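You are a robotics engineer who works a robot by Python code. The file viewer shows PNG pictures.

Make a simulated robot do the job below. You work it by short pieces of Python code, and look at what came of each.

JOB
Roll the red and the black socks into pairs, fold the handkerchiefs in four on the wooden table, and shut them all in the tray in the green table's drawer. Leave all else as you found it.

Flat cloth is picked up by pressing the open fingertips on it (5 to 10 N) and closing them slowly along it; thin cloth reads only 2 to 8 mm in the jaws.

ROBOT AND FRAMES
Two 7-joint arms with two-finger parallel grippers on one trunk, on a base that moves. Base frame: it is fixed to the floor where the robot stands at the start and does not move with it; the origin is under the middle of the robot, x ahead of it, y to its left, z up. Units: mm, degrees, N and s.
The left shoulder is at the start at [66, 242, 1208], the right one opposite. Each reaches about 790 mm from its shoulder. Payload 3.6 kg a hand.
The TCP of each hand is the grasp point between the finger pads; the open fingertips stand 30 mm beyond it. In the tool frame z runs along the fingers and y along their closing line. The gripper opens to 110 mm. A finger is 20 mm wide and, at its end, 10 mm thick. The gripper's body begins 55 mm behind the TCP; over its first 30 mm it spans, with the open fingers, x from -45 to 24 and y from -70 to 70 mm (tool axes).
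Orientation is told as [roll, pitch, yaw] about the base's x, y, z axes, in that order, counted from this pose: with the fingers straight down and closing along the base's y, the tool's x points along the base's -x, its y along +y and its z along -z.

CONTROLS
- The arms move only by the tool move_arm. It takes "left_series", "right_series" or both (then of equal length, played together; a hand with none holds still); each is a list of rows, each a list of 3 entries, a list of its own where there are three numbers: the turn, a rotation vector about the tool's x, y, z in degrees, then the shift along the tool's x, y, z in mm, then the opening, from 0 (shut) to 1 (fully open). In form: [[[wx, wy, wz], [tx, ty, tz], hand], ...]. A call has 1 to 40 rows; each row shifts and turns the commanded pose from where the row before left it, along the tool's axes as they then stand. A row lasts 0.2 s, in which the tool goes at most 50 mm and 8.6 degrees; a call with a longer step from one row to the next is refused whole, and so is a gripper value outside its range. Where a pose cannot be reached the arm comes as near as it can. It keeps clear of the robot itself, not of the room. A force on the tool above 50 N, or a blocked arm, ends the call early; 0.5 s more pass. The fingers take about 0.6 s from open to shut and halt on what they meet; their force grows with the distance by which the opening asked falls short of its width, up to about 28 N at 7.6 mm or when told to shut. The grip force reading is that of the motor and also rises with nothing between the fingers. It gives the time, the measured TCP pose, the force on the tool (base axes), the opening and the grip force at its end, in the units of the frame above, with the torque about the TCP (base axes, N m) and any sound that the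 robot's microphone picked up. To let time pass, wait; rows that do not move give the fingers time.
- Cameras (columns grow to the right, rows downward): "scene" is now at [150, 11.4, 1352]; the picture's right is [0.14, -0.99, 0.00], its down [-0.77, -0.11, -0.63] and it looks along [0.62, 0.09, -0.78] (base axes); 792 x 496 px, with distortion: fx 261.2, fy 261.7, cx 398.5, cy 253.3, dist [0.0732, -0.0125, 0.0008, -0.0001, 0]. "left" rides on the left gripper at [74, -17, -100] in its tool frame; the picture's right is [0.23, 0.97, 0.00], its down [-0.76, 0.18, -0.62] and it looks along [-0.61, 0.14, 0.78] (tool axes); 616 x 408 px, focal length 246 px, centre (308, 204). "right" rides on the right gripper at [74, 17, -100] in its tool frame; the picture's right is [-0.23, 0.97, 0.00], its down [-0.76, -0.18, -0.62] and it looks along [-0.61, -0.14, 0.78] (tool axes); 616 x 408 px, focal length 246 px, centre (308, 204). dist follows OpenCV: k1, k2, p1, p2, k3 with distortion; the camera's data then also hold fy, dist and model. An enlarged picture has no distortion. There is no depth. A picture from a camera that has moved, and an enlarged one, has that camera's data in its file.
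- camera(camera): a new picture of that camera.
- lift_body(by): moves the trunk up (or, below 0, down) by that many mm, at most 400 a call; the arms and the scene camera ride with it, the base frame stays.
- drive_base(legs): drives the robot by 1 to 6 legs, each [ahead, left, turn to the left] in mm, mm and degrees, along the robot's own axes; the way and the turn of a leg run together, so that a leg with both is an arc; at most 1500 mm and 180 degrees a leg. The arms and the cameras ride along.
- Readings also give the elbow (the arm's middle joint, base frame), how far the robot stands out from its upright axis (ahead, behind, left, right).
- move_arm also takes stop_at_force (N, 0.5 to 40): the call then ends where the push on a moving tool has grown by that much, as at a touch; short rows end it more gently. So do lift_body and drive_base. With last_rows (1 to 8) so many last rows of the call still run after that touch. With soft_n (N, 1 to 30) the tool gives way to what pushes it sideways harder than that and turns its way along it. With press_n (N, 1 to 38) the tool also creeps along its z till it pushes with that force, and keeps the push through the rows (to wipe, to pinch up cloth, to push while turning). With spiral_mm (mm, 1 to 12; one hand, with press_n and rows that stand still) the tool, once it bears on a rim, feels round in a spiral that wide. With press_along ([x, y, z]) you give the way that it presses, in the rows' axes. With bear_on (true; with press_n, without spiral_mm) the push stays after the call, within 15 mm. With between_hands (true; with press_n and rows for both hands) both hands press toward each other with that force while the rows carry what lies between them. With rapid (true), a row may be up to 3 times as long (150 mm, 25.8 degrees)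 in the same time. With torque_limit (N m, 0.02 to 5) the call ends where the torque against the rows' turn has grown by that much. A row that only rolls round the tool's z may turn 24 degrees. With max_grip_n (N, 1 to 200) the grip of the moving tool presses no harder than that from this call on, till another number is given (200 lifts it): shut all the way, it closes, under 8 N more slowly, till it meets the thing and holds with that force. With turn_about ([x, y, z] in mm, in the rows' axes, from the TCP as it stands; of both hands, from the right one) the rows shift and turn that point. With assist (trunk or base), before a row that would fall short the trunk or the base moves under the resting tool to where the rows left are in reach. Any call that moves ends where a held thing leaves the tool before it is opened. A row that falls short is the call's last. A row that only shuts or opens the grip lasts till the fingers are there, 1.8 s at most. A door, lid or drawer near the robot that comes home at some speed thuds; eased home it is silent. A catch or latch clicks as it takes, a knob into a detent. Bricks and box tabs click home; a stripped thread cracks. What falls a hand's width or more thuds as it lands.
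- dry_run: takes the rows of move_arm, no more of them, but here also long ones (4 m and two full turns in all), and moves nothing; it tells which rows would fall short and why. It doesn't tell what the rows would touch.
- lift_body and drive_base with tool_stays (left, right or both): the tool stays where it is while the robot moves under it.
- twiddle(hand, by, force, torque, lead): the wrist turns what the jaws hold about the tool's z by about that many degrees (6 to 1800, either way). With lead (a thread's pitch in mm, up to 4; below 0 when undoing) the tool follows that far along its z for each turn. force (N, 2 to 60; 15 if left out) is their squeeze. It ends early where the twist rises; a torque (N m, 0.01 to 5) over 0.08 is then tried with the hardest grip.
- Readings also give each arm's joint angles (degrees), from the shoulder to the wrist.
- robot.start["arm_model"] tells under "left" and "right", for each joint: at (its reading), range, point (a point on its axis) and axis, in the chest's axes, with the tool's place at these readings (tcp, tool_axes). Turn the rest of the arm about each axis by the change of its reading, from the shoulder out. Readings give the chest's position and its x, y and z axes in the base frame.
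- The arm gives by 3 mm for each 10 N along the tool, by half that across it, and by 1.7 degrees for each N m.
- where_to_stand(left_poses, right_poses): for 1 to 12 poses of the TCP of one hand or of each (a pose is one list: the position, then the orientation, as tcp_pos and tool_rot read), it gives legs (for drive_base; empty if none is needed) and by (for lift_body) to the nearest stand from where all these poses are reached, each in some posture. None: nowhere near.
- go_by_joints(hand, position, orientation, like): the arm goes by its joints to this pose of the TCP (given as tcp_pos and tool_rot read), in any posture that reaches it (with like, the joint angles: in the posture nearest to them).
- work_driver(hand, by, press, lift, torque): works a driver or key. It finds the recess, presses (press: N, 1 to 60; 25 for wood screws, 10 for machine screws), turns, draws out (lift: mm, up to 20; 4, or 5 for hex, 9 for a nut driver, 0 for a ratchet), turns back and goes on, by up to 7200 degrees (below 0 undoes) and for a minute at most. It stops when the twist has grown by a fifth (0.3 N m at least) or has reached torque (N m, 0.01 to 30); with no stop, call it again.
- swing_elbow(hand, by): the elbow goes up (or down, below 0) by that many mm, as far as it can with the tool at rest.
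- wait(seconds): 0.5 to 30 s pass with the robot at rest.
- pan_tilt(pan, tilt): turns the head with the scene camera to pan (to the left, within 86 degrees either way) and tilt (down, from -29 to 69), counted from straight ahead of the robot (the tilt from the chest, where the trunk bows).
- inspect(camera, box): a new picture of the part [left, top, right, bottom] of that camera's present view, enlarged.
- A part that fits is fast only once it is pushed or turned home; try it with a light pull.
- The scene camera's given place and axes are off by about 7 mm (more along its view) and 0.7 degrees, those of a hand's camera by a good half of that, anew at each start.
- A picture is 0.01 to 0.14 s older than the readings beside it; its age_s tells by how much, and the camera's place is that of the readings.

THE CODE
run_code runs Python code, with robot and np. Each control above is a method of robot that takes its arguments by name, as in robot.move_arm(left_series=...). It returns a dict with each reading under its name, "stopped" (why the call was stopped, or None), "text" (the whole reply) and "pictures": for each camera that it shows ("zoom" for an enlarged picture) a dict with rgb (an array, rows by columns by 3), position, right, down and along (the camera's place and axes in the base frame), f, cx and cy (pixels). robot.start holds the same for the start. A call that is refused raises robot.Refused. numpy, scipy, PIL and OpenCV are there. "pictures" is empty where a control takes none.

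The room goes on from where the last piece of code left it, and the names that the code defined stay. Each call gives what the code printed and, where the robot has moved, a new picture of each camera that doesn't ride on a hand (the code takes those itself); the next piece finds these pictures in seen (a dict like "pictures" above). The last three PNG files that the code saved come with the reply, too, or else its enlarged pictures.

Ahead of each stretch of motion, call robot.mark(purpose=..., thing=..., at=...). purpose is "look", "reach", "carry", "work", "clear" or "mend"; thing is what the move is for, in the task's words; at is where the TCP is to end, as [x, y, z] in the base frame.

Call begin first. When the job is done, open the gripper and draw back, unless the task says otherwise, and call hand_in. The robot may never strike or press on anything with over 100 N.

Request:
begin()

```text
The code runs in /workdir/runs/start0.
clock: 0.0
left_tcp_pos: [452.0, 315.3, 831.2]
left_tool_rot: [-0.3, -0.4, 0.4]
left_contact_force: [0.0, 0.0, 0.0]
left_torque: [0.0, 0.0, 0.0]
left_width: 110.0
left_grasp_force: 0.0
left_joint angles: [-64.4, 145.5, 20.6, 99.2, 112.7, -35.4, 56.7]
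left_elbow: [324.0, 410.1, 1264.9]
right_tcp_pos: [465.7, -106.0, 841.0]
right_tool_rot: [-0.2, -0.3, -0.2]
right_contact_force: [0.0, 0.0, 0.0]
right_torque: [0.0, 0.0, 0.0]
right_width: 110.0
right_grasp_force: 0.1
right_joint angles: [86.2, 25.0, -107.7, 92.7, -125.5, 81.1, -131.4]
right_elbow: [353.0, -349.1, 1143.0]
trunk travel left (down, up): [-323.0, 440.0]
robot x, y, heading: [1.9, 0.4, -0.2]
stands out: [520.0, 270.0, 490.0, 420.0]
chest position: [46.5, -0.0, 1210.2]
chest axes: [[0.9918, 0.0, -0.1277], [0.0, 1.0, -0.0001], [0.1277, 0.0001, 0.9918]]
head pan, tilt: [8.0, 51.3]
at 0 s; pictures: scene
```

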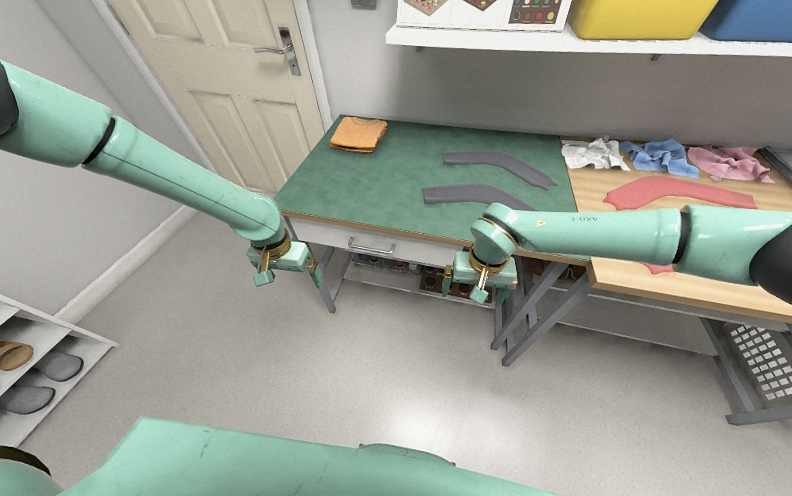

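```python
import json
print(robot.start.keys())
print(robot.start['text'])
print(robot.start['arm_model'])
for k,v in robot.start['pictures'].items():
    print(k, {a:b for a,b in v.items() if a!='rgb'})
from PIL import Image
r=robot.inspect(camera='scene', box=[400,80,792,330])
print(r['text'])
print({a:b for a,b in r['pictures']['zoom'].items() if a!='rgb'}, r['pictures']['zoom']['rgb'].shape)
r=robot.inspect(camera='scene', box=[260,80,580,300])
```

```text
dict_keys(['stopped', 'text', 'clock', 'left_tcp_pos', 'left_tool_rot', 'left_contact_force', 'left_torque', 'left_width', 'left_grasp_force', 'left_joint angles', 'left_elbow', 'right_tcp_pos', 'right_tool_rot', 'right_contact_force', 'right_torque', 'right_width', 'right_grasp_force', 'right_joint angles', 'right_elbow', 'trunk travel left (down, up)', 'robot x, y, heading', 'stands out', 'chest position', 'chest axes', 'head pan, tilt', 'pictures', 'arm_model'])
clock: 0.0
left_tcp_pos: [452.0, 315.3, 831.2]
left_tool_rot: [-0.3, -0.4, 0.4]
left_contact_force: [0.0, 0.0, 0.0]
left_torque: [0.0, 0.0, 0.0]
left_width: 110.0
left_grasp_force: 0.0
left_joint angles: [-64.4, 145.5, 20.6, 99.2, 112.7, -35.4, 56.7]
left_elbow: [324.0, 410.1, 1264.9]
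right_tcp_pos: [465.7, -106.0, 841.0]
right_tool_rot: [-0.2, -0.3, -0.2]
right_contact_force: [0.0, 0.0, 0.0]
right_torque: [0.0, 0.0, 0.0]
right_width: 110.0
right_grasp_force: 0.1
right_joint angles: [86.2, 25.0, -107.7, 92.7, -125.5, 81.1, -131.4]
right_elbow: [353.0, -349.1, 1143.0]
trunk travel left (down, up): [-323.0, 440.0]
robot x, y, heading: [1.9, 0.4, -0.2]
stands out: [520.0, 270.0, 490.0, 420.0]
chest position: [46.5, -0.0, 1210.2]
chest axes: [[0.9918, 0.0, -0.1277], [0.0, 1.0, -0.0001], [0.1277, 0.0001, 0.9918]]
head pan, tilt: [8.0, 51.3]
{'left': {'at': [-64.38, 145.52, 20.63, 99.22, 112.65, -35.45, 56.74], 'range': [[-66.0, 170.0], [-23.0, 147.0], [-147.0, 147.0], [2.0, 144.0], [-164.0, 164.0], [-164.0, 164.0], [-172.0, 172.0]], 'point': [[19.3, 173.6, 0.2], [19.3, 241.6, 0.2], [88.8, 294.6, 33.6], [268.2, 409.8, 89.5], [334.5, 390.0, 22.1], [424.3, 316.1, -135.5], [431.7, 315.8, -190.0]], 'axis': [[0.0, -1.0, -0.0001], [0.4329, 0.0001, -0.9014], [-0.743, -0.5661, -0.3569], [-0.3251, 0.7715, -0.5469], [-0.4583, 0.3773, 0.8047], [-0.7818, -0.478, 0.4004], [-0.1352, 0.0046, 0.9908]], 'slides': [False, False, False, False, False, False, False], 'tcp': [450.0, 315.2, -323.8], 'tool_axes': [[-0.9908, -0.0074, -0.1351], [-0.0067, 1.0, -0.0056], [0.1352, -0.0046, -0.9908]]}, 'right': {'at': [86.22, 25.03, -107.66, 92.69, -125.45, 81.11, -131.37], 'range': [[-66.0, 170.0], [-23.0, 147.0], [-147.0, 147.0], [2.0, 144.0], [-164.0, 164.0], [-164.0, 164.0], [-172.0, 172.0]], 'point': [[19.3, -173.8, 0.2], [19.3, -241.8, 0.2], [103.9, -281.4, -5.4], [312.5, -348.6, -27.9], [370.7, -278.4, -60.1], [437.2, -105.7, -124.0], [444.5, -105.8, -178.5]], 'axis': [[0.0, -1.0, -0.0001], [-0.0654, 0.0001, -0.9979], [0.9042, -0.423, -0.0593], [0.1904, 0.2749, 0.9424], [0.3396,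 0.8823, -0.3259], [-0.5755, 0.5728, -0.5837], [0.1335, -0.0026, -0.9911]], 'slides': [False, False, False, False, False, False, False], 'tcp': [462.6, -106.2, -312.3], 'tool_axes': [[-0.991, 0.0027, -0.1335], [0.003, 1.0, -0.0022], [0.1335, -0.0026, -0.9911]]}}
scene {'position': array([ 150. ,   11.4, 1352. ]), 'right': array([ 0.1394, -0.9902,  0.    ]), 'down': array([-0.7727, -0.1088, -0.6253]), 'along': array([ 0.6192,  0.0872, -0.7804]), 'f': 261.2, 'cx': 398.5, 'cy': 253.3, 'fy': 261.7, 'dist': array([ 0.0732, -0.0125,  0.0008, -0.0001,  0.    ]), 'model': 'radial', 'age_s': 0.038}
right {'position': array([392.3, -88.3, 940.8]), 'right': array([ 0.2294,  0.9733, -0.0015]), 'down': array([ 0.7576, -0.1775,  0.6282]), 'along': array([ 0.6112, -0.1452, -0.7781]), 'f': 246.4, 'cx': 308.0, 'cy': 204.0, 'age_s': 0.024}
left {'position': array([377.8, 298.9, 930.6]), 'right': array([-0.2347,  0.972 , -0.0066]), 'down': array([0.7556, 0.1867, 0.6279]), 'along': array([ 0.6116,  0.1424, -0.7783]), 'f': 246.4, 'cx': 308.0, 'cy': 204.0, 'age_s': 0.039}
2.04 times; it has an f, cx and cy of its own
{'position': array([ 150. ,   11.4, 1352. ]), 'right': array([ 0.1394, -0.9902,  0.    ]), 'down': array([-0.7727, -0.1088, -0.6253]), 'along': array([ 0.6192,  0.0872, -0.7804]), 'f': 532.3, 'cx': 27.9, 'cy': 343.1, 'age_s': 0.038} (498, 792, 3)
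at 0 s; pictures: 002_zoom.png, 003_zoom.png
```

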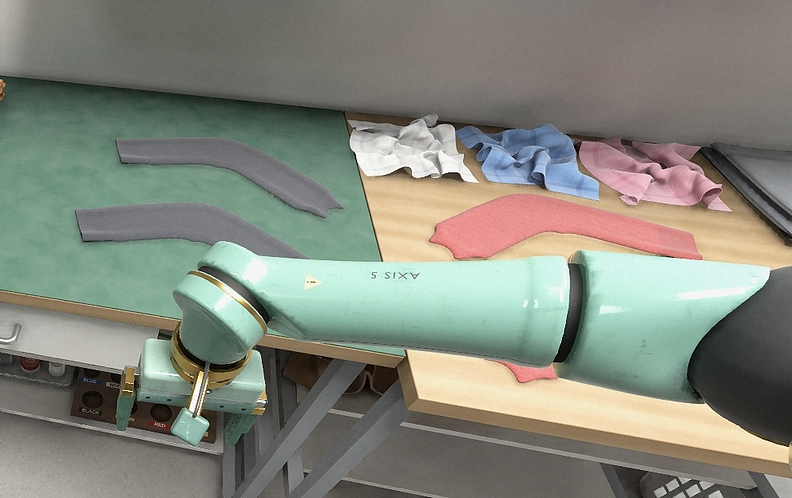

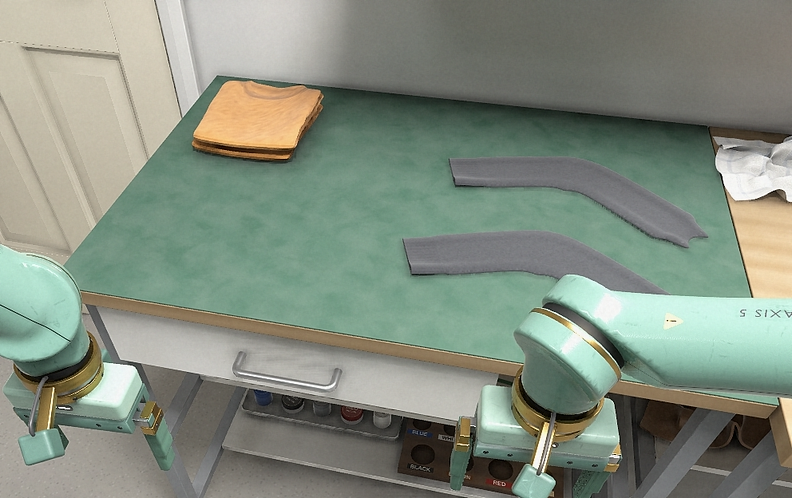

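```python
import cv2
def save(p,name,scale=1):
    im=Image.fromarray(p['rgb'])
    if scale!=1: im=im.resize((int(im.width*scale),int(im.height*scale)),Image.LANCZOS)
    im.save(name)
S0=robot.start['pictures']['scene']
pl=robot.camera(camera='left')['pictures']['left']; pr=robot.camera(camera='right')['pictures']['right']
save(pl,'l.png',1.5); save(pr,'r.png',1.5)
L0,R0=pl,pr
robot.mark(purpose='look',thing='wooden table',at=[465.7,-106,841])
r=robot.pan_tilt(pan=-35,tilt=42)
print(r['text'])
```

```text
clock: 1.5
left_tcp_pos: [452.0, 315.3, 831.2]
left_tool_rot: [-0.3, -0.4, 0.4]
left_contact_force: [0.0, 0.0, 0.0]
left_torque: [0.01, 0.0, 0.0]
left_width: 110.0
left_grasp_force: 0.0
left_joint angles: [-64.4, 145.5, 20.6, 99.2, 112.7, -35.4, 56.7]
left_elbow: [324.0, 410.1, 1264.9]
right_tcp_pos: [465.7, -106.0, 841.0]
right_tool_rot: [-0.2, -0.3, -0.2]
right_contact_force: [-0.1, 0.0, 0.0]
right_torque: [-0.01, -0.01, 0.0]
right_width: 110.0
right_grasp_force: 0.1
right_joint angles: [86.2, 25.0, -107.7, 92.7, -125.4, 81.1, -131.4]
right_elbow: [353.0, -349.1, 1143.0]
trunk travel left (down, up): [-323.0, 440.0]
robot x, y, heading: [1.9, 0.4, -0.2]
stands out: [520.0, 270.0, 490.0, 420.0]
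chest position: [46.5, -0.0, 1210.2]
chest axes: [[0.9918, 0.0, -0.1277], [0.0, 1.0, -0.0001], [0.1277, 0.0001, 0.9918]]
head pan, tilt: [-34.9, 42.0]
at 2 s; pictures: scene, l.png, r.png
```

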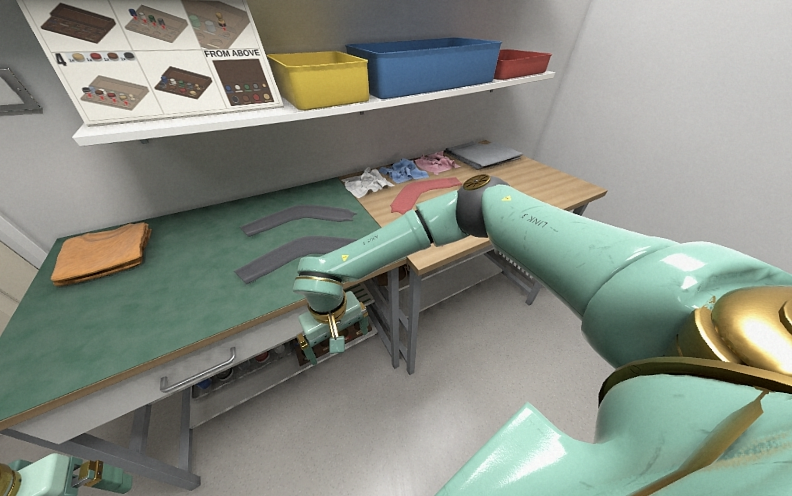

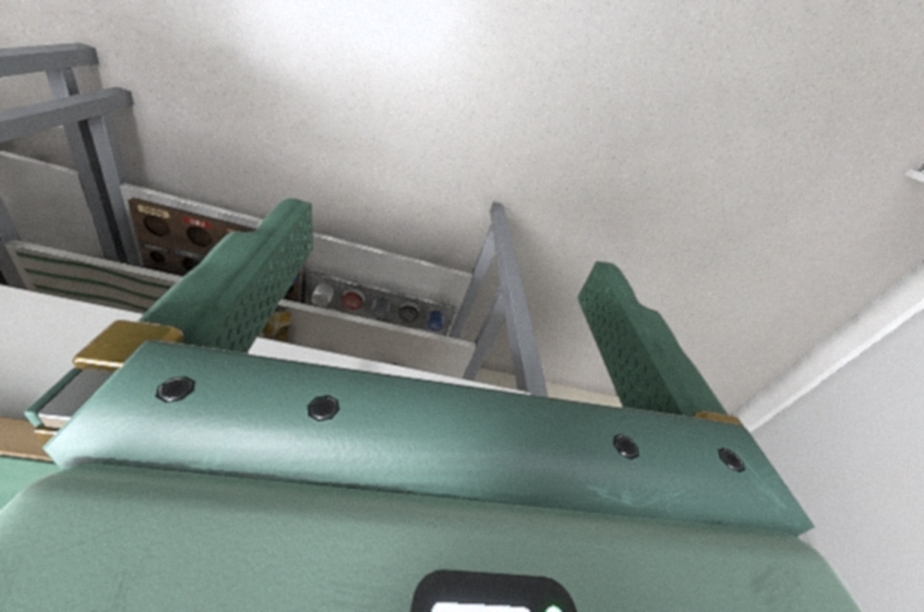

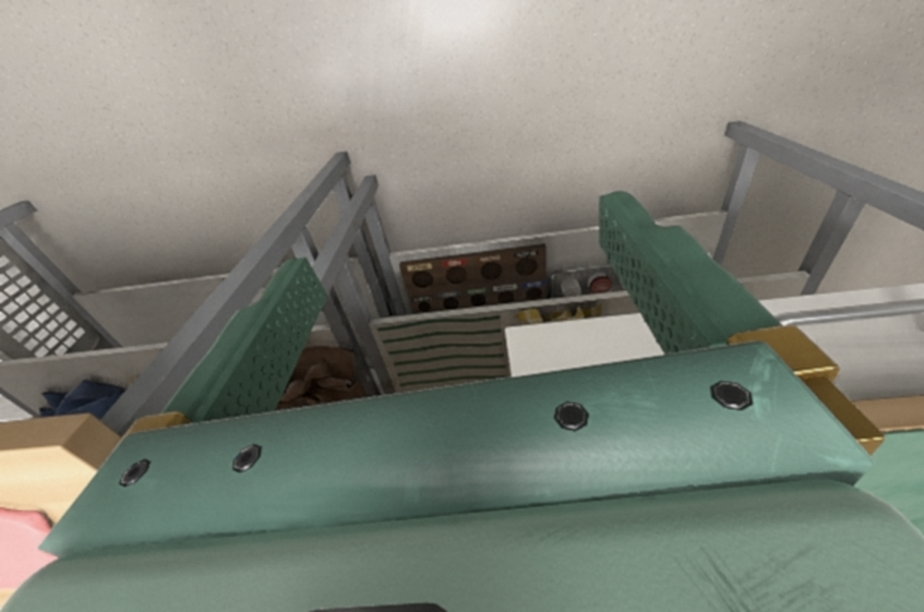

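```python
S1=seen['scene']
r=robot.inspect(camera='scene', box=[330,120,630,300]); Z1=r['pictures']['zoom']
r=robot.inspect(camera='scene', box=[0,0,400,200])
r=robot.inspect(camera='scene', box=[0,240,400,490])
print({a:b for a,b in S1.items() if a!='rgb'})
```

```text
{'position': array([ 143.4,  -51.2, 1365.8]), 'right': array([-5.723e-01, -8.200e-01,  4.000e-04]), 'down': array([-0.5495,  0.3832, -0.7424]), 'along': array([ 0.6087, -0.4251, -0.6699]), 'f': 261.2, 'cx': 398.5, 'cy': 253.3, 'fy': 261.7, 'dist': array([ 0.0732, -0.0125,  0.0008, -0.0001,  0.    ]), 'model': 'radial', 'age_s': 0.043}
at 2 s; pictures: 008_zoom.png, 009_zoom.png, 010_zoom.png
```

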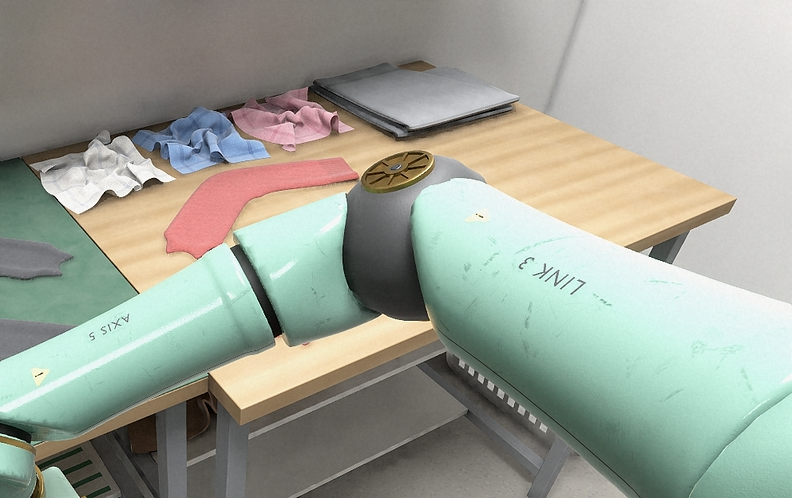

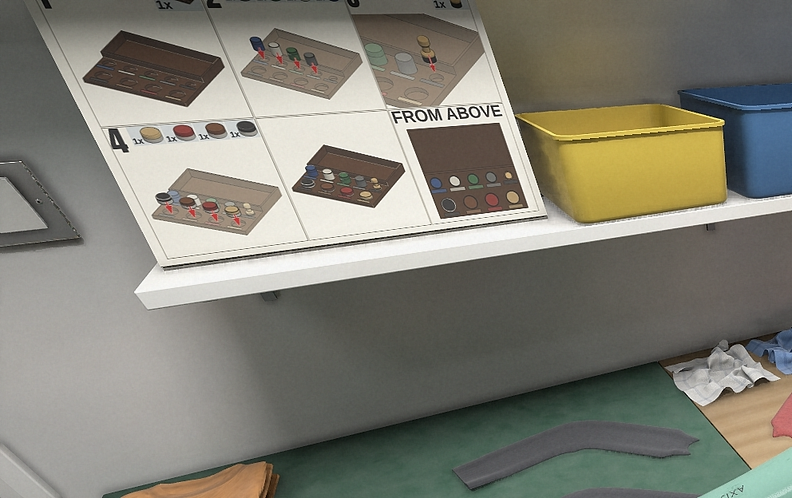

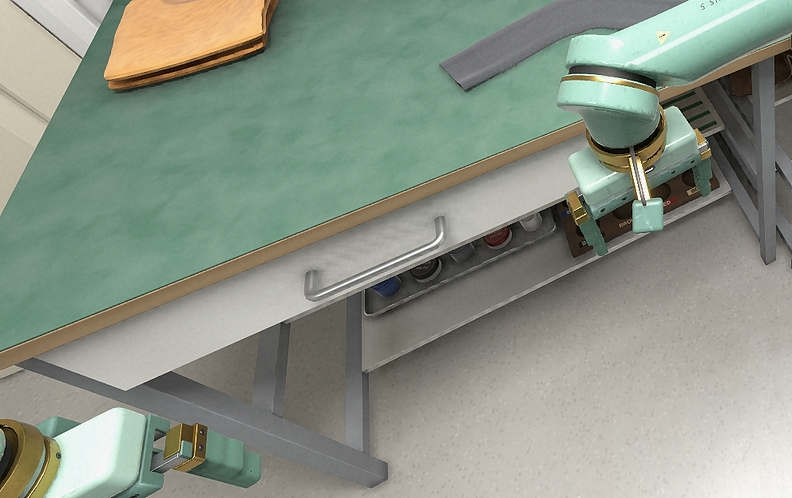

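```python
from scipy.spatial.transform import Rotation as Rot
np.set_printoptions(precision=1,suppress=True,linewidth=160)
def Kd(p):
    K=np.array([[p['f'],0,p['cx']],[0,p.get('fy',p['f']),p['cy']],[0,0,1.]])
    d=np.array(p['dist'],float) if 'dist' in p else np.zeros(5)
    return K,d
def axes(p):
    M=np.array([p['right'],p['down'],p['along']],float)
    U,_,Vt=np.linalg.svd(M); return U@Vt
def ray(p,u,v):
    K,d=Kd(p)
    x=cv2.undistortPointsIter(np.array([[[u,v]]],float),K,d,None,None,(3,100,1e-9))[0,0]
    w=axes(p).T@np.array([x[0],x[1],1.]); return np.array(p['position'],float),w/np.linalg.norm(w)
def onz(p,u,v,z):
    o,w=ray(p,u,v); return o+w*(z-o[2])/w[2]
def onx(p,u,v,x):
    o,w=ray(p,u,v); return o+w*(x-o[0])/w[0]
def tri(*obs):
    A=np.zeros((3,3));b=np.zeros(3);rs=[]
    for p,u,v in obs:
        o,w=ray(p,u,v);M=np.eye(3)-np.outer(w,w);A+=M;b+=M@o;rs.append((o,M))
    X=np.linalg.solve(A,b); return X,[round(float(np.linalg.norm(M@(X-o))),1) for o,M in rs]
def proj(p,X):
    X=np.asarray(X,float); K,d=Kd(p)
    c=(X-np.array(p['position']))@axes(p).T
    x=c[...,0]/c[...,2];y=c[...,1]/c[...,2];r2=x*x+y*y
    f=1+d[0]*r2+d[1]*r2**2+d[4]*r2**3
    xd=x*f+2*d[2]*x*y+d[3]*(r2+2*x*x); yd=y*f+d[2]*(r2+2*y*y)+2*d[3]*x*y
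    uv=np.stack([K[0,0]*xd+K[0,2],K[1,1]*yd+K[1,2]],-1)
    bad=(c[...,2]<=0)|(r2>4.0 if 'dist' in p else False)
    return np.where(np.asarray(bad)[...,None],-1000,uv)
def ortho(p,z,xr,yr,s=1.0,grid=50,name=None):
    # top view: up = +x, left = +y ; s px per mm
    xs=np.arange(xr[1],xr[0],-1/s); ys=np.arange(yr[1],yr[0],-1/s)
    Y,X=np.meshgrid(ys,xs); P=np.stack([X,Y,np.full_like(X,z)],-1)
    uv=proj(p,P).astype(np.float32)
    im=cv2.remap(np.ascontiguousarray(p['rgb']),uv[...,0],uv[...,1],cv2.INTER_CUBIC)
    raw=im.copy()
    if grid:
        ov=im.copy()
        for x in range(int(np.ceil(xr[0]/grid))*grid,int(xr[1])+1,grid):
            r_=int(round((xr[1]-x)*s)); cv2.line(ov,(0,r_),(im.shape[1],r_),(255,255,0),1)
        for y in range(int(np.ceil(yr[0]/grid))*grid,int(yr[1])+1,grid):
            c_=int(round((yr[1]-y)*s)); cv2.line(ov,(c_,0),(c_,im.shape[0]),(255,255,0),1)
        im=cv2.addWeighted(ov,0.3,im,0.7,0)
        for x in range(int(np.ceil(xr[0]/grid))*grid,int(xr[1])+1,grid):
            r_=int(round((xr[1]-x)*s)); cv2.putText(im,str(x),(2,r_-2),0,0.4,(0,0,255),1,cv2.LINE_AA)
        for y in range(int(np.ceil(yr[0]/grid))*grid,int(yr[1])+1,grid):
            c_=int(round((yr[1]-y)*s)); cv2.putText(im,str(y),(c_+2,12),0,0.4,(0,0,255),1,cv2.LINE_AA)
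    if name: Image.fromarray(im).save(name)
    return raw
def crop(p,box,name,s=4):
    im=Image.fromarray(p['rgb']).crop(box); im=im.resize((im.width*s,im.height*s),Image.BICUBIC); im=np.array(im)
    for u in range((box[0]+19)//20*20,box[2],20):
        cv2.putText(im,str(u),(int((u-box[0]+.5)*s),12),0,0.4,(255,0,0),1); cv2.line(im,(int((u-box[0]+.5)*s),0),(int((u-box[0]+.5)*s),20),(255,0,0),1)
    for v in range((box[1]+19)//20*20,box[3],20):
        cv2.putText(im,str(v),(2,int((v-box[1]+.5)*s)-2),0,0.4,(255,0,0),1); cv2.line(im,(0,int((v-box[1]+.5)*s)),(20,int((v-box[1]+.5)*s)),(255,0,0),1)
    Image.fromarray(im).save(name)
print('wood corner',tri((S0,591,258),(S1,410,264),(R0,52,276)))
print('wood corner',tri((S0,591,258),(S1,410,264)))
crop(S0,(480,200,720,380),'a.png');crop(R0,(0,180,240,400),'b.png');crop(S1,(340,220,480,380),'c.png',5)
```

```text
wood corner (array([ 579.8, -398.4,  813.5]), [38.2, 5.2, 42.7])
wood corner (array([ 513.2, -327.1,  925.3]), [15.8, 15.8])
at 2 s; pictures: a.png, b.png, c.png
```

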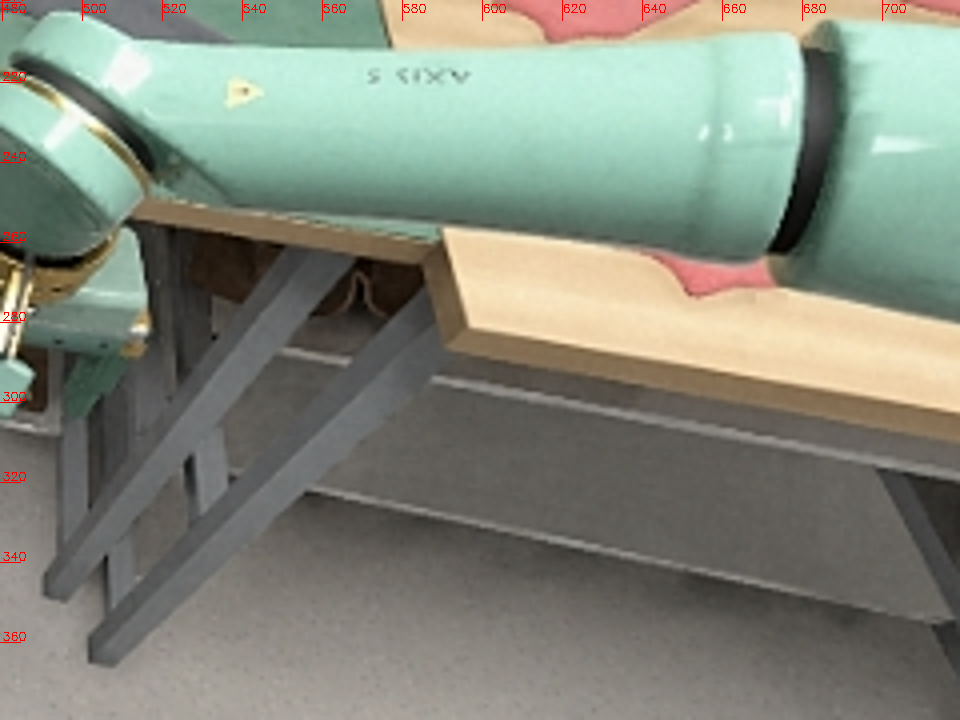

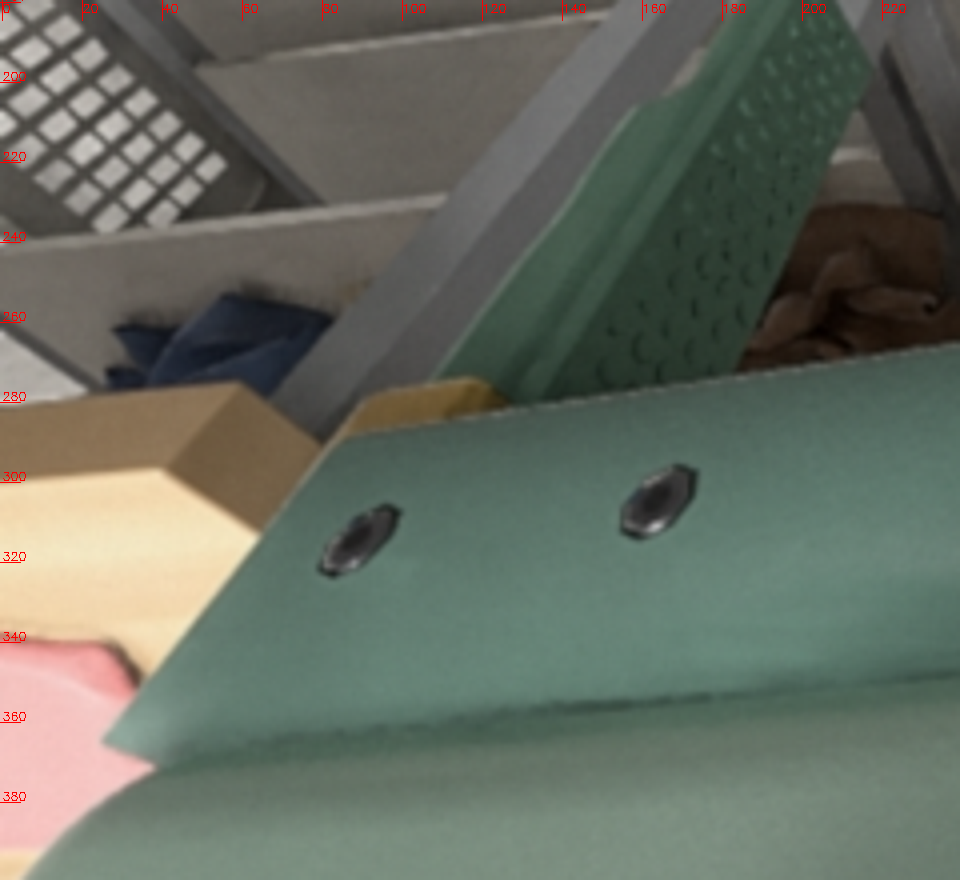

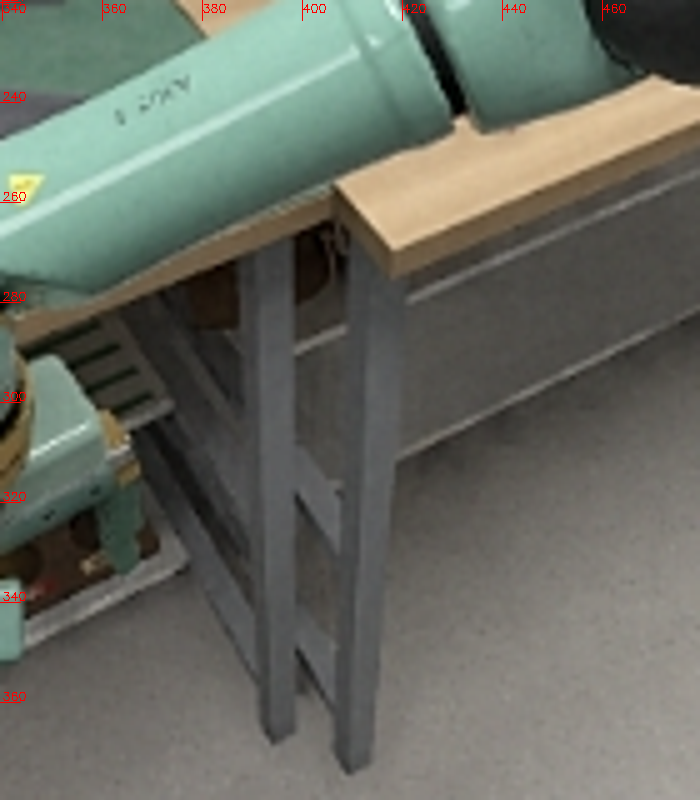

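```python
print('wood corner',tri((S0,596.2,281.3),(S1,418,269.3),(R0,39.5,296.3)))
print('wood corner low',tri((S0,591,286.7),(S1,418,275),(R0,59,275)))
print('leg foot', onz(S0,506,366,0), onz(S1,410,374,0))
zt=tri((S0,596.2,281.3),(S1,418,269.3),(R0,39.5,296.3))[0][2]
ortho(S0,zt,(350,1250),(-1100,700),0.8,100,'a.png');ortho(S1,zt,(350,1250),(-1700,700),0.6,100,'b.png');
```

```text
wood corner (array([ 560.7, -411.2,  804.8]), [5.8, 2.7, 4.6])
wood corner low (array([ 561.9, -413.9,  777.9]), [6.0, 2.4, 4.7])
leg foot [ 604.2 -450.8    0. ] [ 596.9 -440.     0. ]
at 2 s; pictures: a.png, b.png
```

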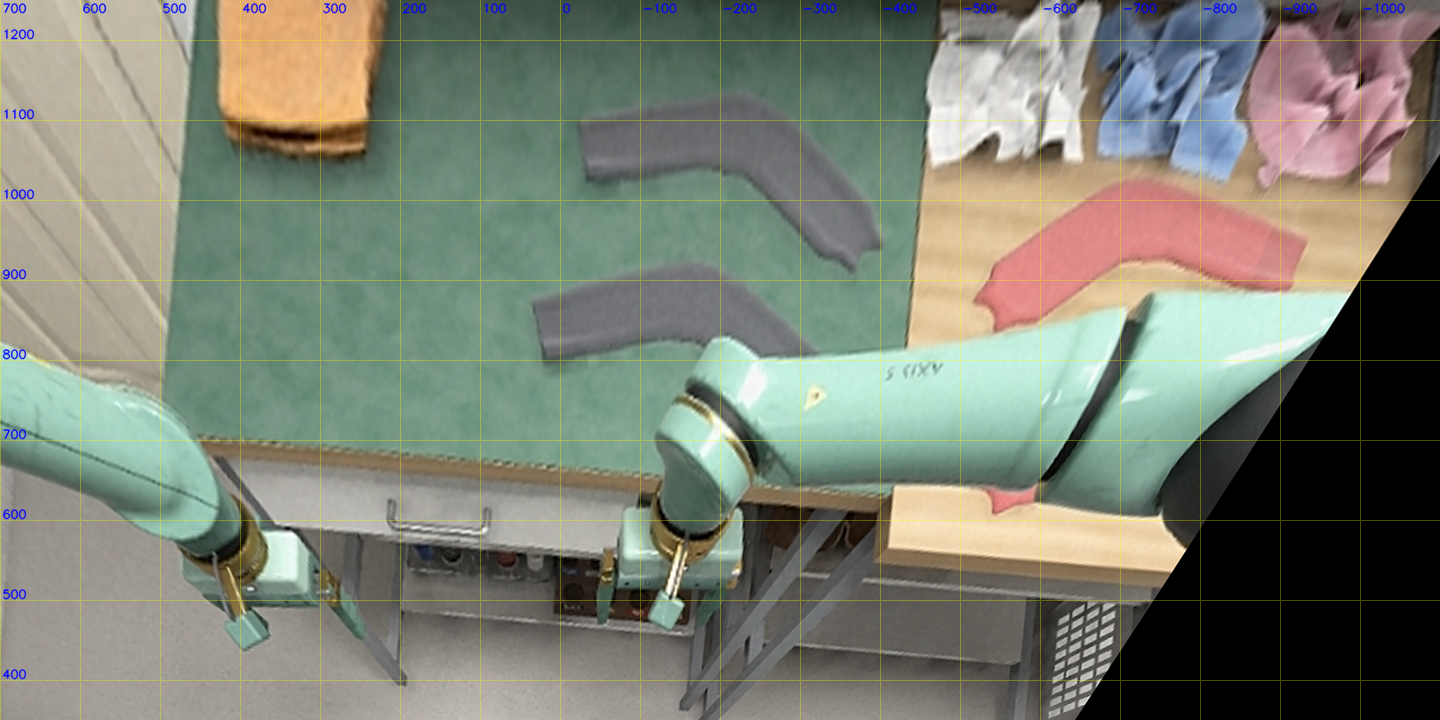

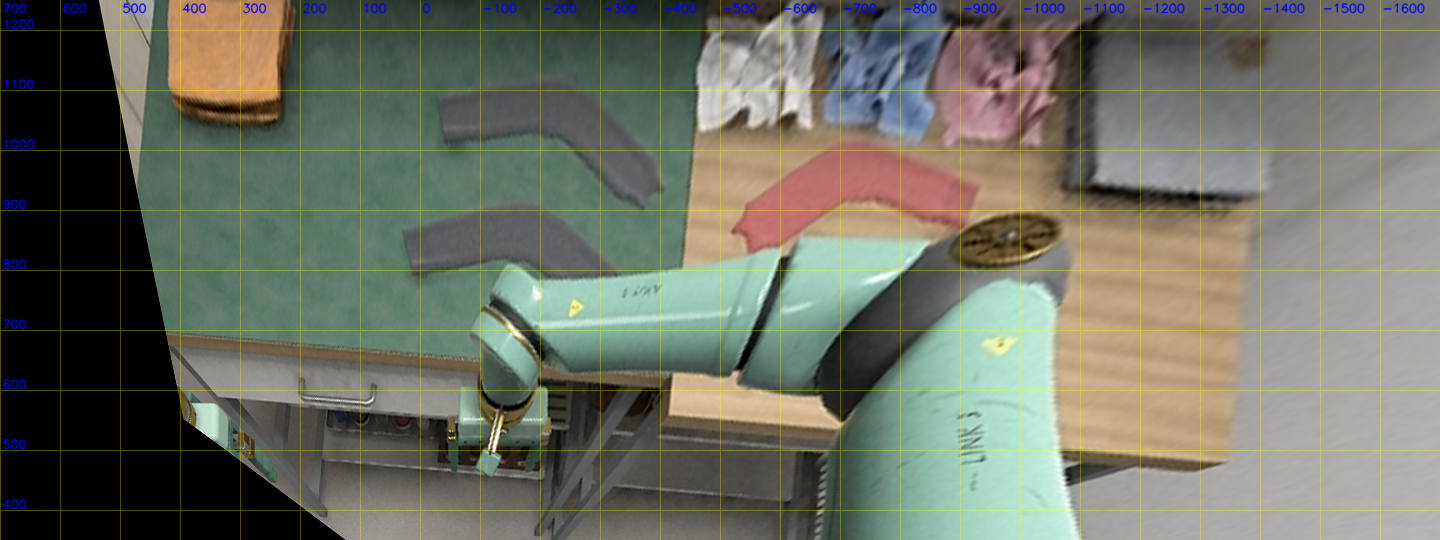

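```python
import time
R00=np.diag([-1.,1,-1])
def Rm(rpy): return Rot.from_euler('xyz',rpy,degrees=True).as_matrix()@R00
def rpy(R): return Rot.from_matrix(R@R00.T).as_euler('xyz',degrees=True)
for L,Rr in [([[1060,-60,830,0,0,0]],[[960,-350,830,0,0,0]]),
             ([[1060,-60,830,0,0,90],[835,0,830,0,0,90]],[[960,-350,830,0,0,-45],[750,-320,830,0,0,-45]]),
             ([[1150,-560,830,0,0,0]],[[1150,-960,830,0,0,0]]),
             ([[1250,-560,830,0,0,0]],[[1250,-960,830,0,0,0]]),
             ([[1350,-560,830,0,0,0]],[[1350,-960,830,0,0,0]]),
             ([[900,100,830,0,0,0]],[[900,-300,830,0,0,0]]),
             ]:
    t=time.time()
    try:
        r=robot.where_to_stand(left_poses=L,right_poses=Rr); print(r['text'],time.time()-t)
    except Exception as e: print(e)
print(tri((S0,140,417),(S1,527,403)))
print('shelf', tri((S0,386,35),(S1,73,137)), tri((S0,386,44),(S1,79,145)))
crop(S0,(360,0,480,80),'a.png',6);crop(S1,(50,100,170,180),'b.png',6)
```

```text
legs: [[450.0, -150.0, 0.0], [0.0, 0.0, -15.0]]
by: -100.0 0.3510782718658447
legs: [[450.0, -150.0, 0.0], [0.0, 0.0, -15.0]]
by: -100.0 0.4617493152618408
legs: None
by: None 0.38063502311706543
legs: None
by: None 0.3406836986541748
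legs: None
by: None 0.34433722496032715
legs: [[300.0, 0.0, 0.0]]
by: -200.0 0.6000328063964844
(array([ 145.2,  -30.5, 1403. ]), [3.0, 3.0])
shelf (array([1091.2,  178.8, 1136.9]), [2.2, 2.2]) (array([1098.5,  181.2, 1116.8]), [1.1, 1.1])
at 2 s; pictures: scene, a.png, b.png
```

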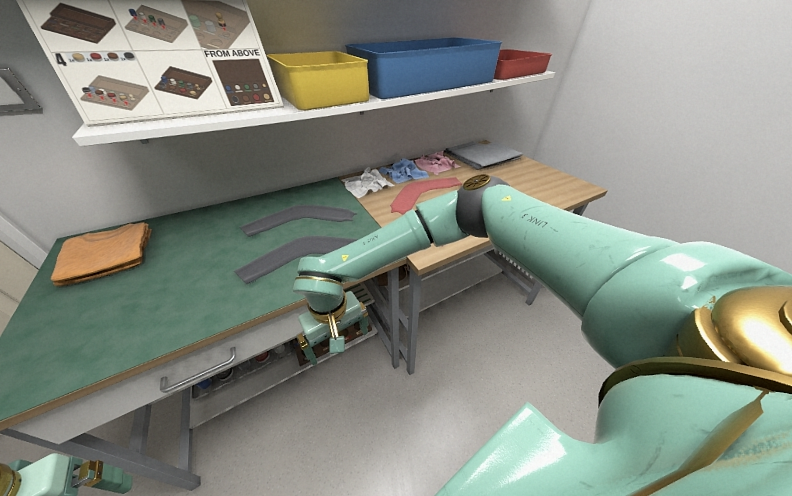

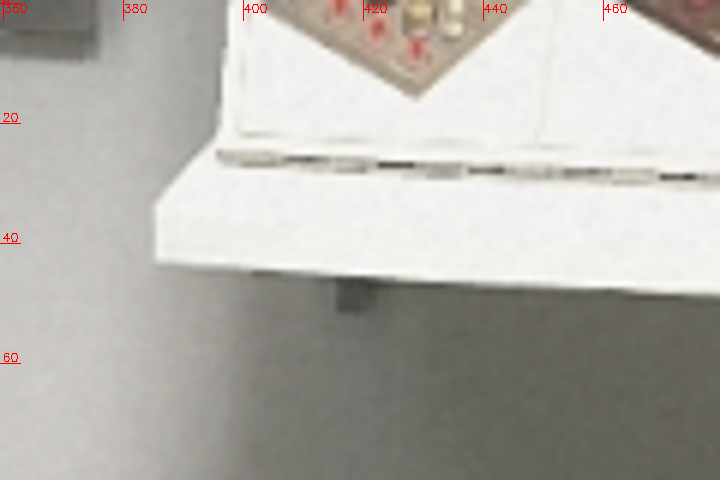

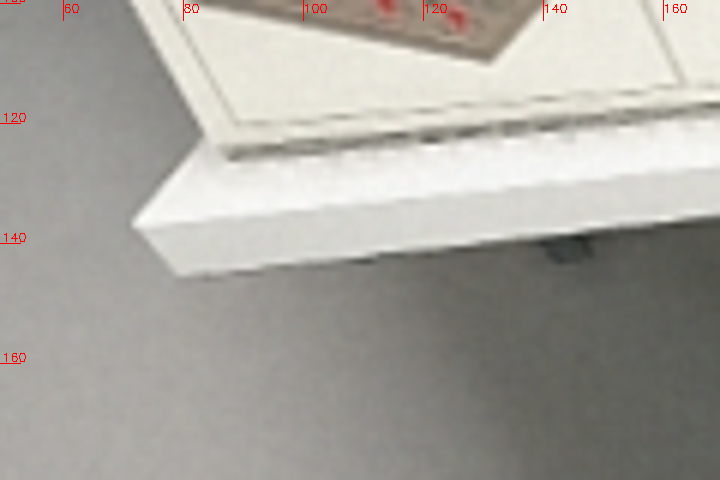

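```python
for x in (1000,1100,1150,1200,1250,1300,1400):
    r=robot.where_to_stand(left_poses=[[x,150,830,0,0,0]],right_poses=[[x,-250,830,0,0,0]]); print(x,r['text'].replace('\n',' '))
for x in (1100,1200,1300,1400):
    r=robot.where_to_stand(left_poses=[[x,150,830,0,-35,0]],right_poses=[[x,-250,830,0,-35,0]]); print(x,r['text'].replace('\n',' '))
crop(S0,(270,190,520,330),'a.png',4);crop(R0,(230,60,616,300),'b.png',3);crop(S1,(100,290,380,490),'c.png',4)
```

```text
1000 legs: [[450.0, 0.0, 0.0]] by: -100.0
1100 legs: [[525.0, 75.0, 0.0]] by: -100.0
1150 legs: [[525.0, 75.0, 0.0]] by: -100.0
1200 legs: None by: None
1250 legs: None by: None
1300 legs: None by: None
1400 legs: None by: None
1100 legs: [[375.0, 0.0, 0.0]] by: -200.0
1200 legs: [[525.0, 75.0, 0.0]] by: -100.0
1300 legs: None by: None
1400 legs: None by: None
at 2 s; pictures: scene, a.png, b.png, c.png
```

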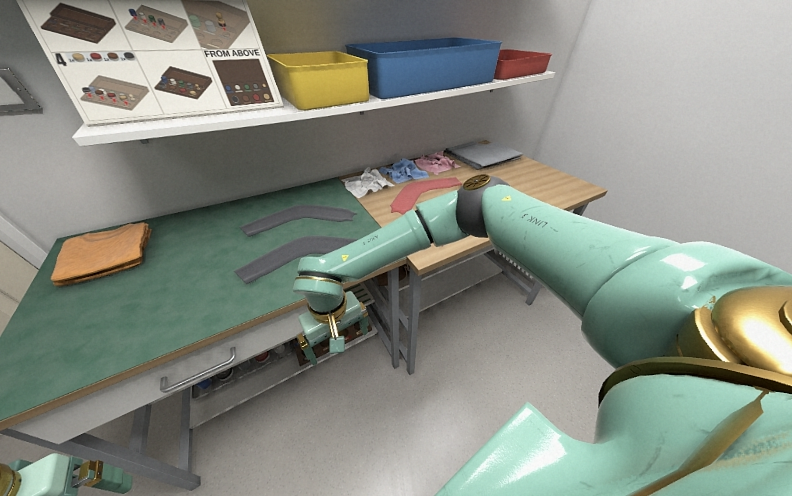

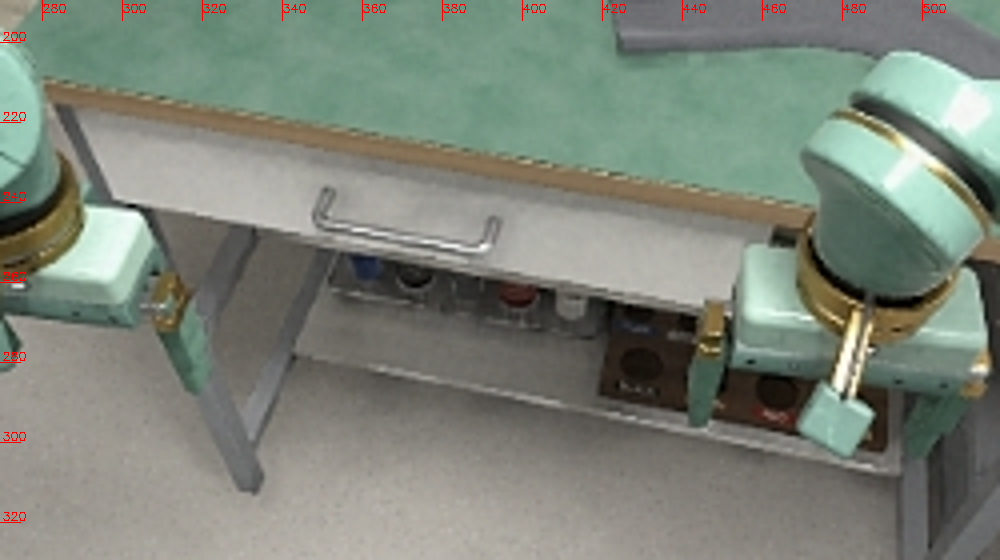

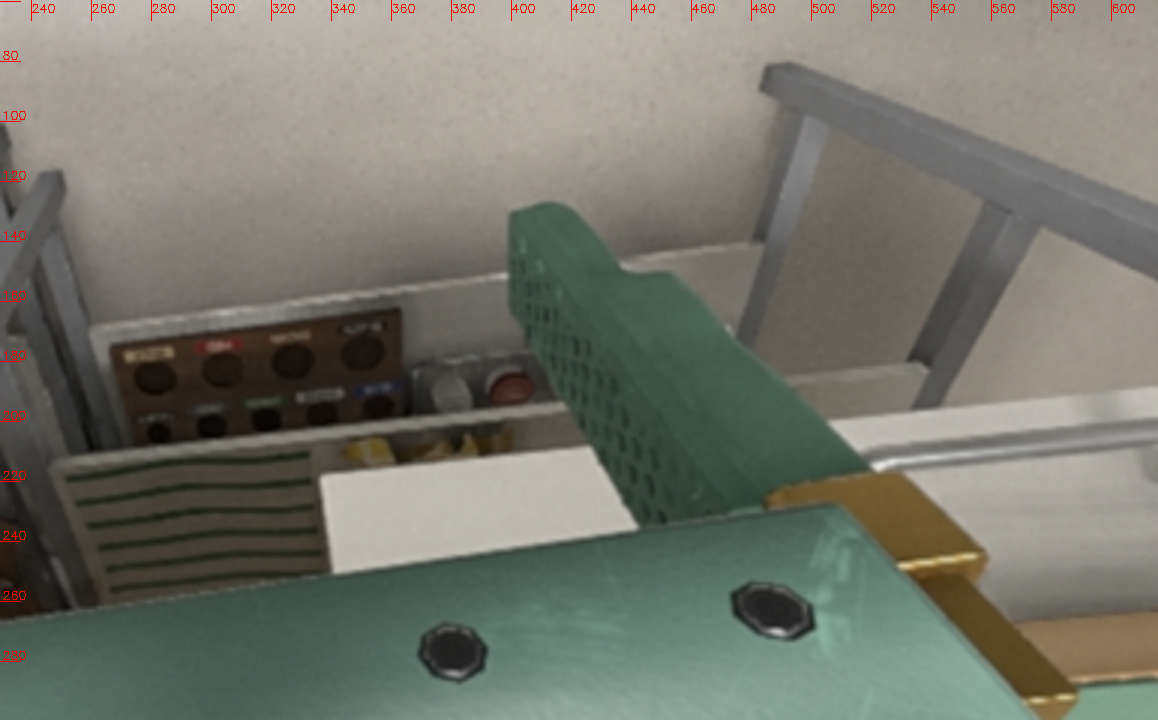

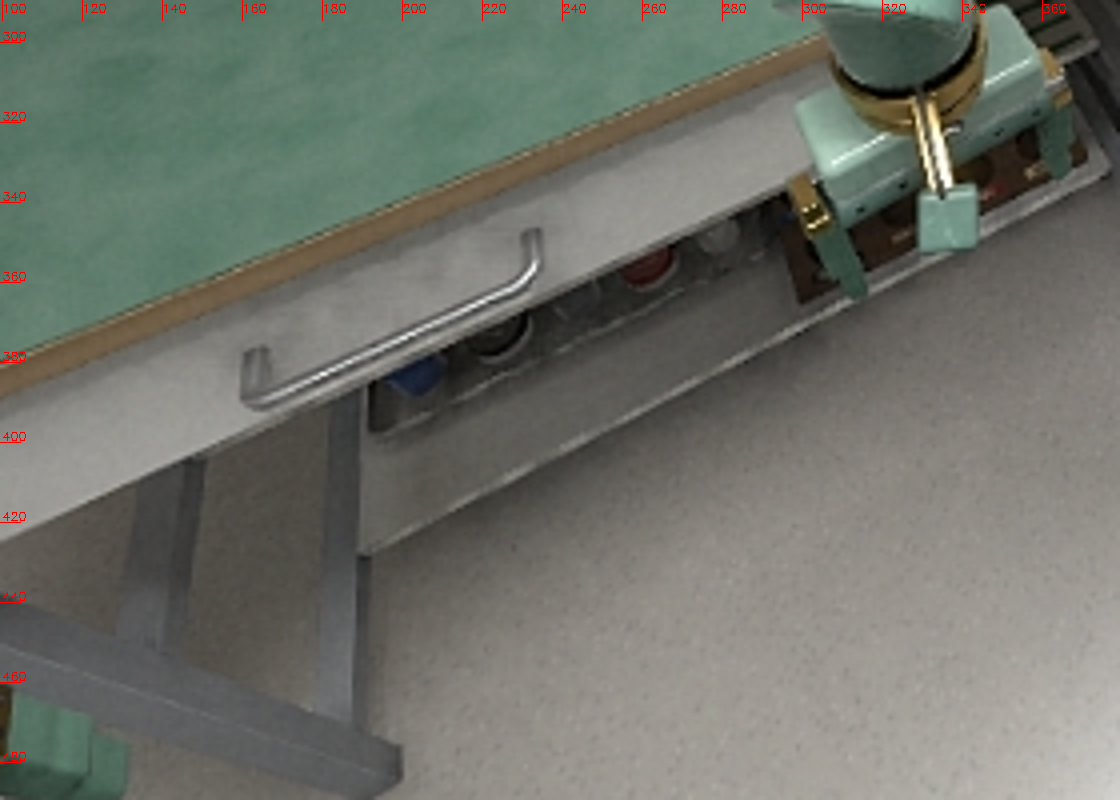

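```python
print('low shelf left',tri((S0,343,278.5),(S1,190,428),(R0,482,140.5)))
print('low shelf right',tri((S0,494,307),(S1,377,333),(R0,260,168)))
print('green left leg',tri((S0,333,312),(R0,492,81)), onz(S0,333,312,0))
print('green right leg',tri((S0,494,350),(S1,395,368),(R0,247,117)), onz(S0,494,350,0))
print('drawer low right',tri((S0,463,228),(S1,298,338)))
print('drawer low left',tri((S0,297,240),(L0,167,227)))
print('handle L root',tri((S0,351,237),(S1,163,377)),'R root',tri((S0,393,244),(S1,232,347)))
print('handle L',tri((S0,349,244.5),(S1,162,390)),'R',tri((S0,390,251.5),(S1,232,360)))
AM=robot.start['arm_model']
def fk(side,q):
    m=AM[side]; T=np.eye(4); pts=[];axs=[]
    for i in range(7):
        a=np.array(m['axis'][i]);a/=np.linalg.norm(a);p=np.array(m['point'][i])
        pts.append(T[:3,:3]@p+T[:3,3]);axs.append(T[:3,:3]@a)
        Rr=Rot.from_rotvec(a*np.radians(q[i]-m['at'][i])).as_matrix()
        A=np.eye(4);A[:3,:3]=Rr;A[:3,3]=p-Rr@p;T=T@A
    tcp=T[:3,:3]@np.array(m['tcp'])+T[:3,3]; R=T[:3,:3]@np.array(m['tool_axes']).T
    return tcp,R,np.array(pts),np.array(axs)
for s in ('left','right'):
    tcp,R,pts,axs=fk(s,[0]*7); print(s,tcp,'\n',np.round(R,2),'\n',pts,'\n',np.round(axs,2))
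C=np.array(robot.start['chest axes']).T; cp=np.array(robot.start['chest position'])
for s in ('left','right'):
    tcp,R,pts,axs=fk(s,robot.start[s+'_joint angles']); print(C@tcp+cp, rpy(C@R), C@pts[3]+cp)
```

```text
low shelf left (array([906.3, 429.7, 113. ]), [4.6, 3.9, 4.8])
low shelf right (array([ 827.5, -382.6,  127.3]), [13.3, 7.4, 8.6])
green left leg (array([709.2, 432.1,  96. ]), [4.3, 4.3]) [756.9 466.1   0. ]
green right leg (array([ 649.7, -382. ,   48.2]), [5.7, 2.4, 4.7]) [ 672.4 -401.7    0. ]
drawer low right (array([ 276.1,  -33.1, 1206.5]), [22.5, 22.5])
drawer low left (array([469.2, 274.4, 898.8]), [37.2, 37.2])
handle L root (array([774.4, 277.9, 627.1]), [2.4, 2.4]) R root (array([746.1, 115. , 645.8]), [2.7, 2.7])
handle L (array([689.4, 254.2, 686.2]), [2.5, 2.5]) R (array([674.3, 112.6, 688. ]), [5.0, 5.0])
left [  19.9  241.6 -789.8] 
 [[-1. -0.  0.]
 [-0.  1.  0.]
 [-0.  0. -1.]] 
 [[  19.3  173.6    0.2]
 [  19.3  241.6    0.2]
 [  19.3  241.6  -93.4]
 [  48.6  241.6 -311.8]
 [  19.6  241.6 -403.9]
 [  19.7  241.6 -599.8]
 [  19.8  241.6 -654.8]] 
 [[ 0.  -1.  -0. ]
 [ 1.   0.   0. ]
 [-0.  -0.   1. ]
 [ 0.  -1.  -0. ]
 [-0.  -0.   1. ]
 [-0.  -0.9  0.5]
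 [-0.  -0.   1. ]]
right [  19.7 -241.9 -789.7] 
 [[-1. -0.  0.]
 [-0.  1.  0.]
 [-0.  0. -1.]] 
 [[  19.3 -173.8    0.2]
 [  19.3 -241.8    0.2]
 [  19.3 -241.8  -93.4]
 [  48.6 -241.8 -311.7]
 [  19.4 -241.8 -404. ]
 [  19.6 -241.8 -599.7]
 [  19.6 -241.9 -654.7]] 
 [[ 0.  -1.  -0. ]
 [-1.   0.  -0. ]
 [ 0.   0.  -1. ]
 [ 0.  -1.  -0. ]
 [ 0.   0.  -1. ]
 [ 0.  -0.9 -0.5]
 [ 0.   0.  -1. ]]
[451.3 315.4 831.4] [-0.3 -0.4  0.5] [ 323.9  409.9 1264.6]
[ 465.2 -106.2  841.1] [-0.2 -0.3 -0.1] [ 352.9 -348.5 1142.5]
at 2 s; pictures: none, as the robot has not moved
```

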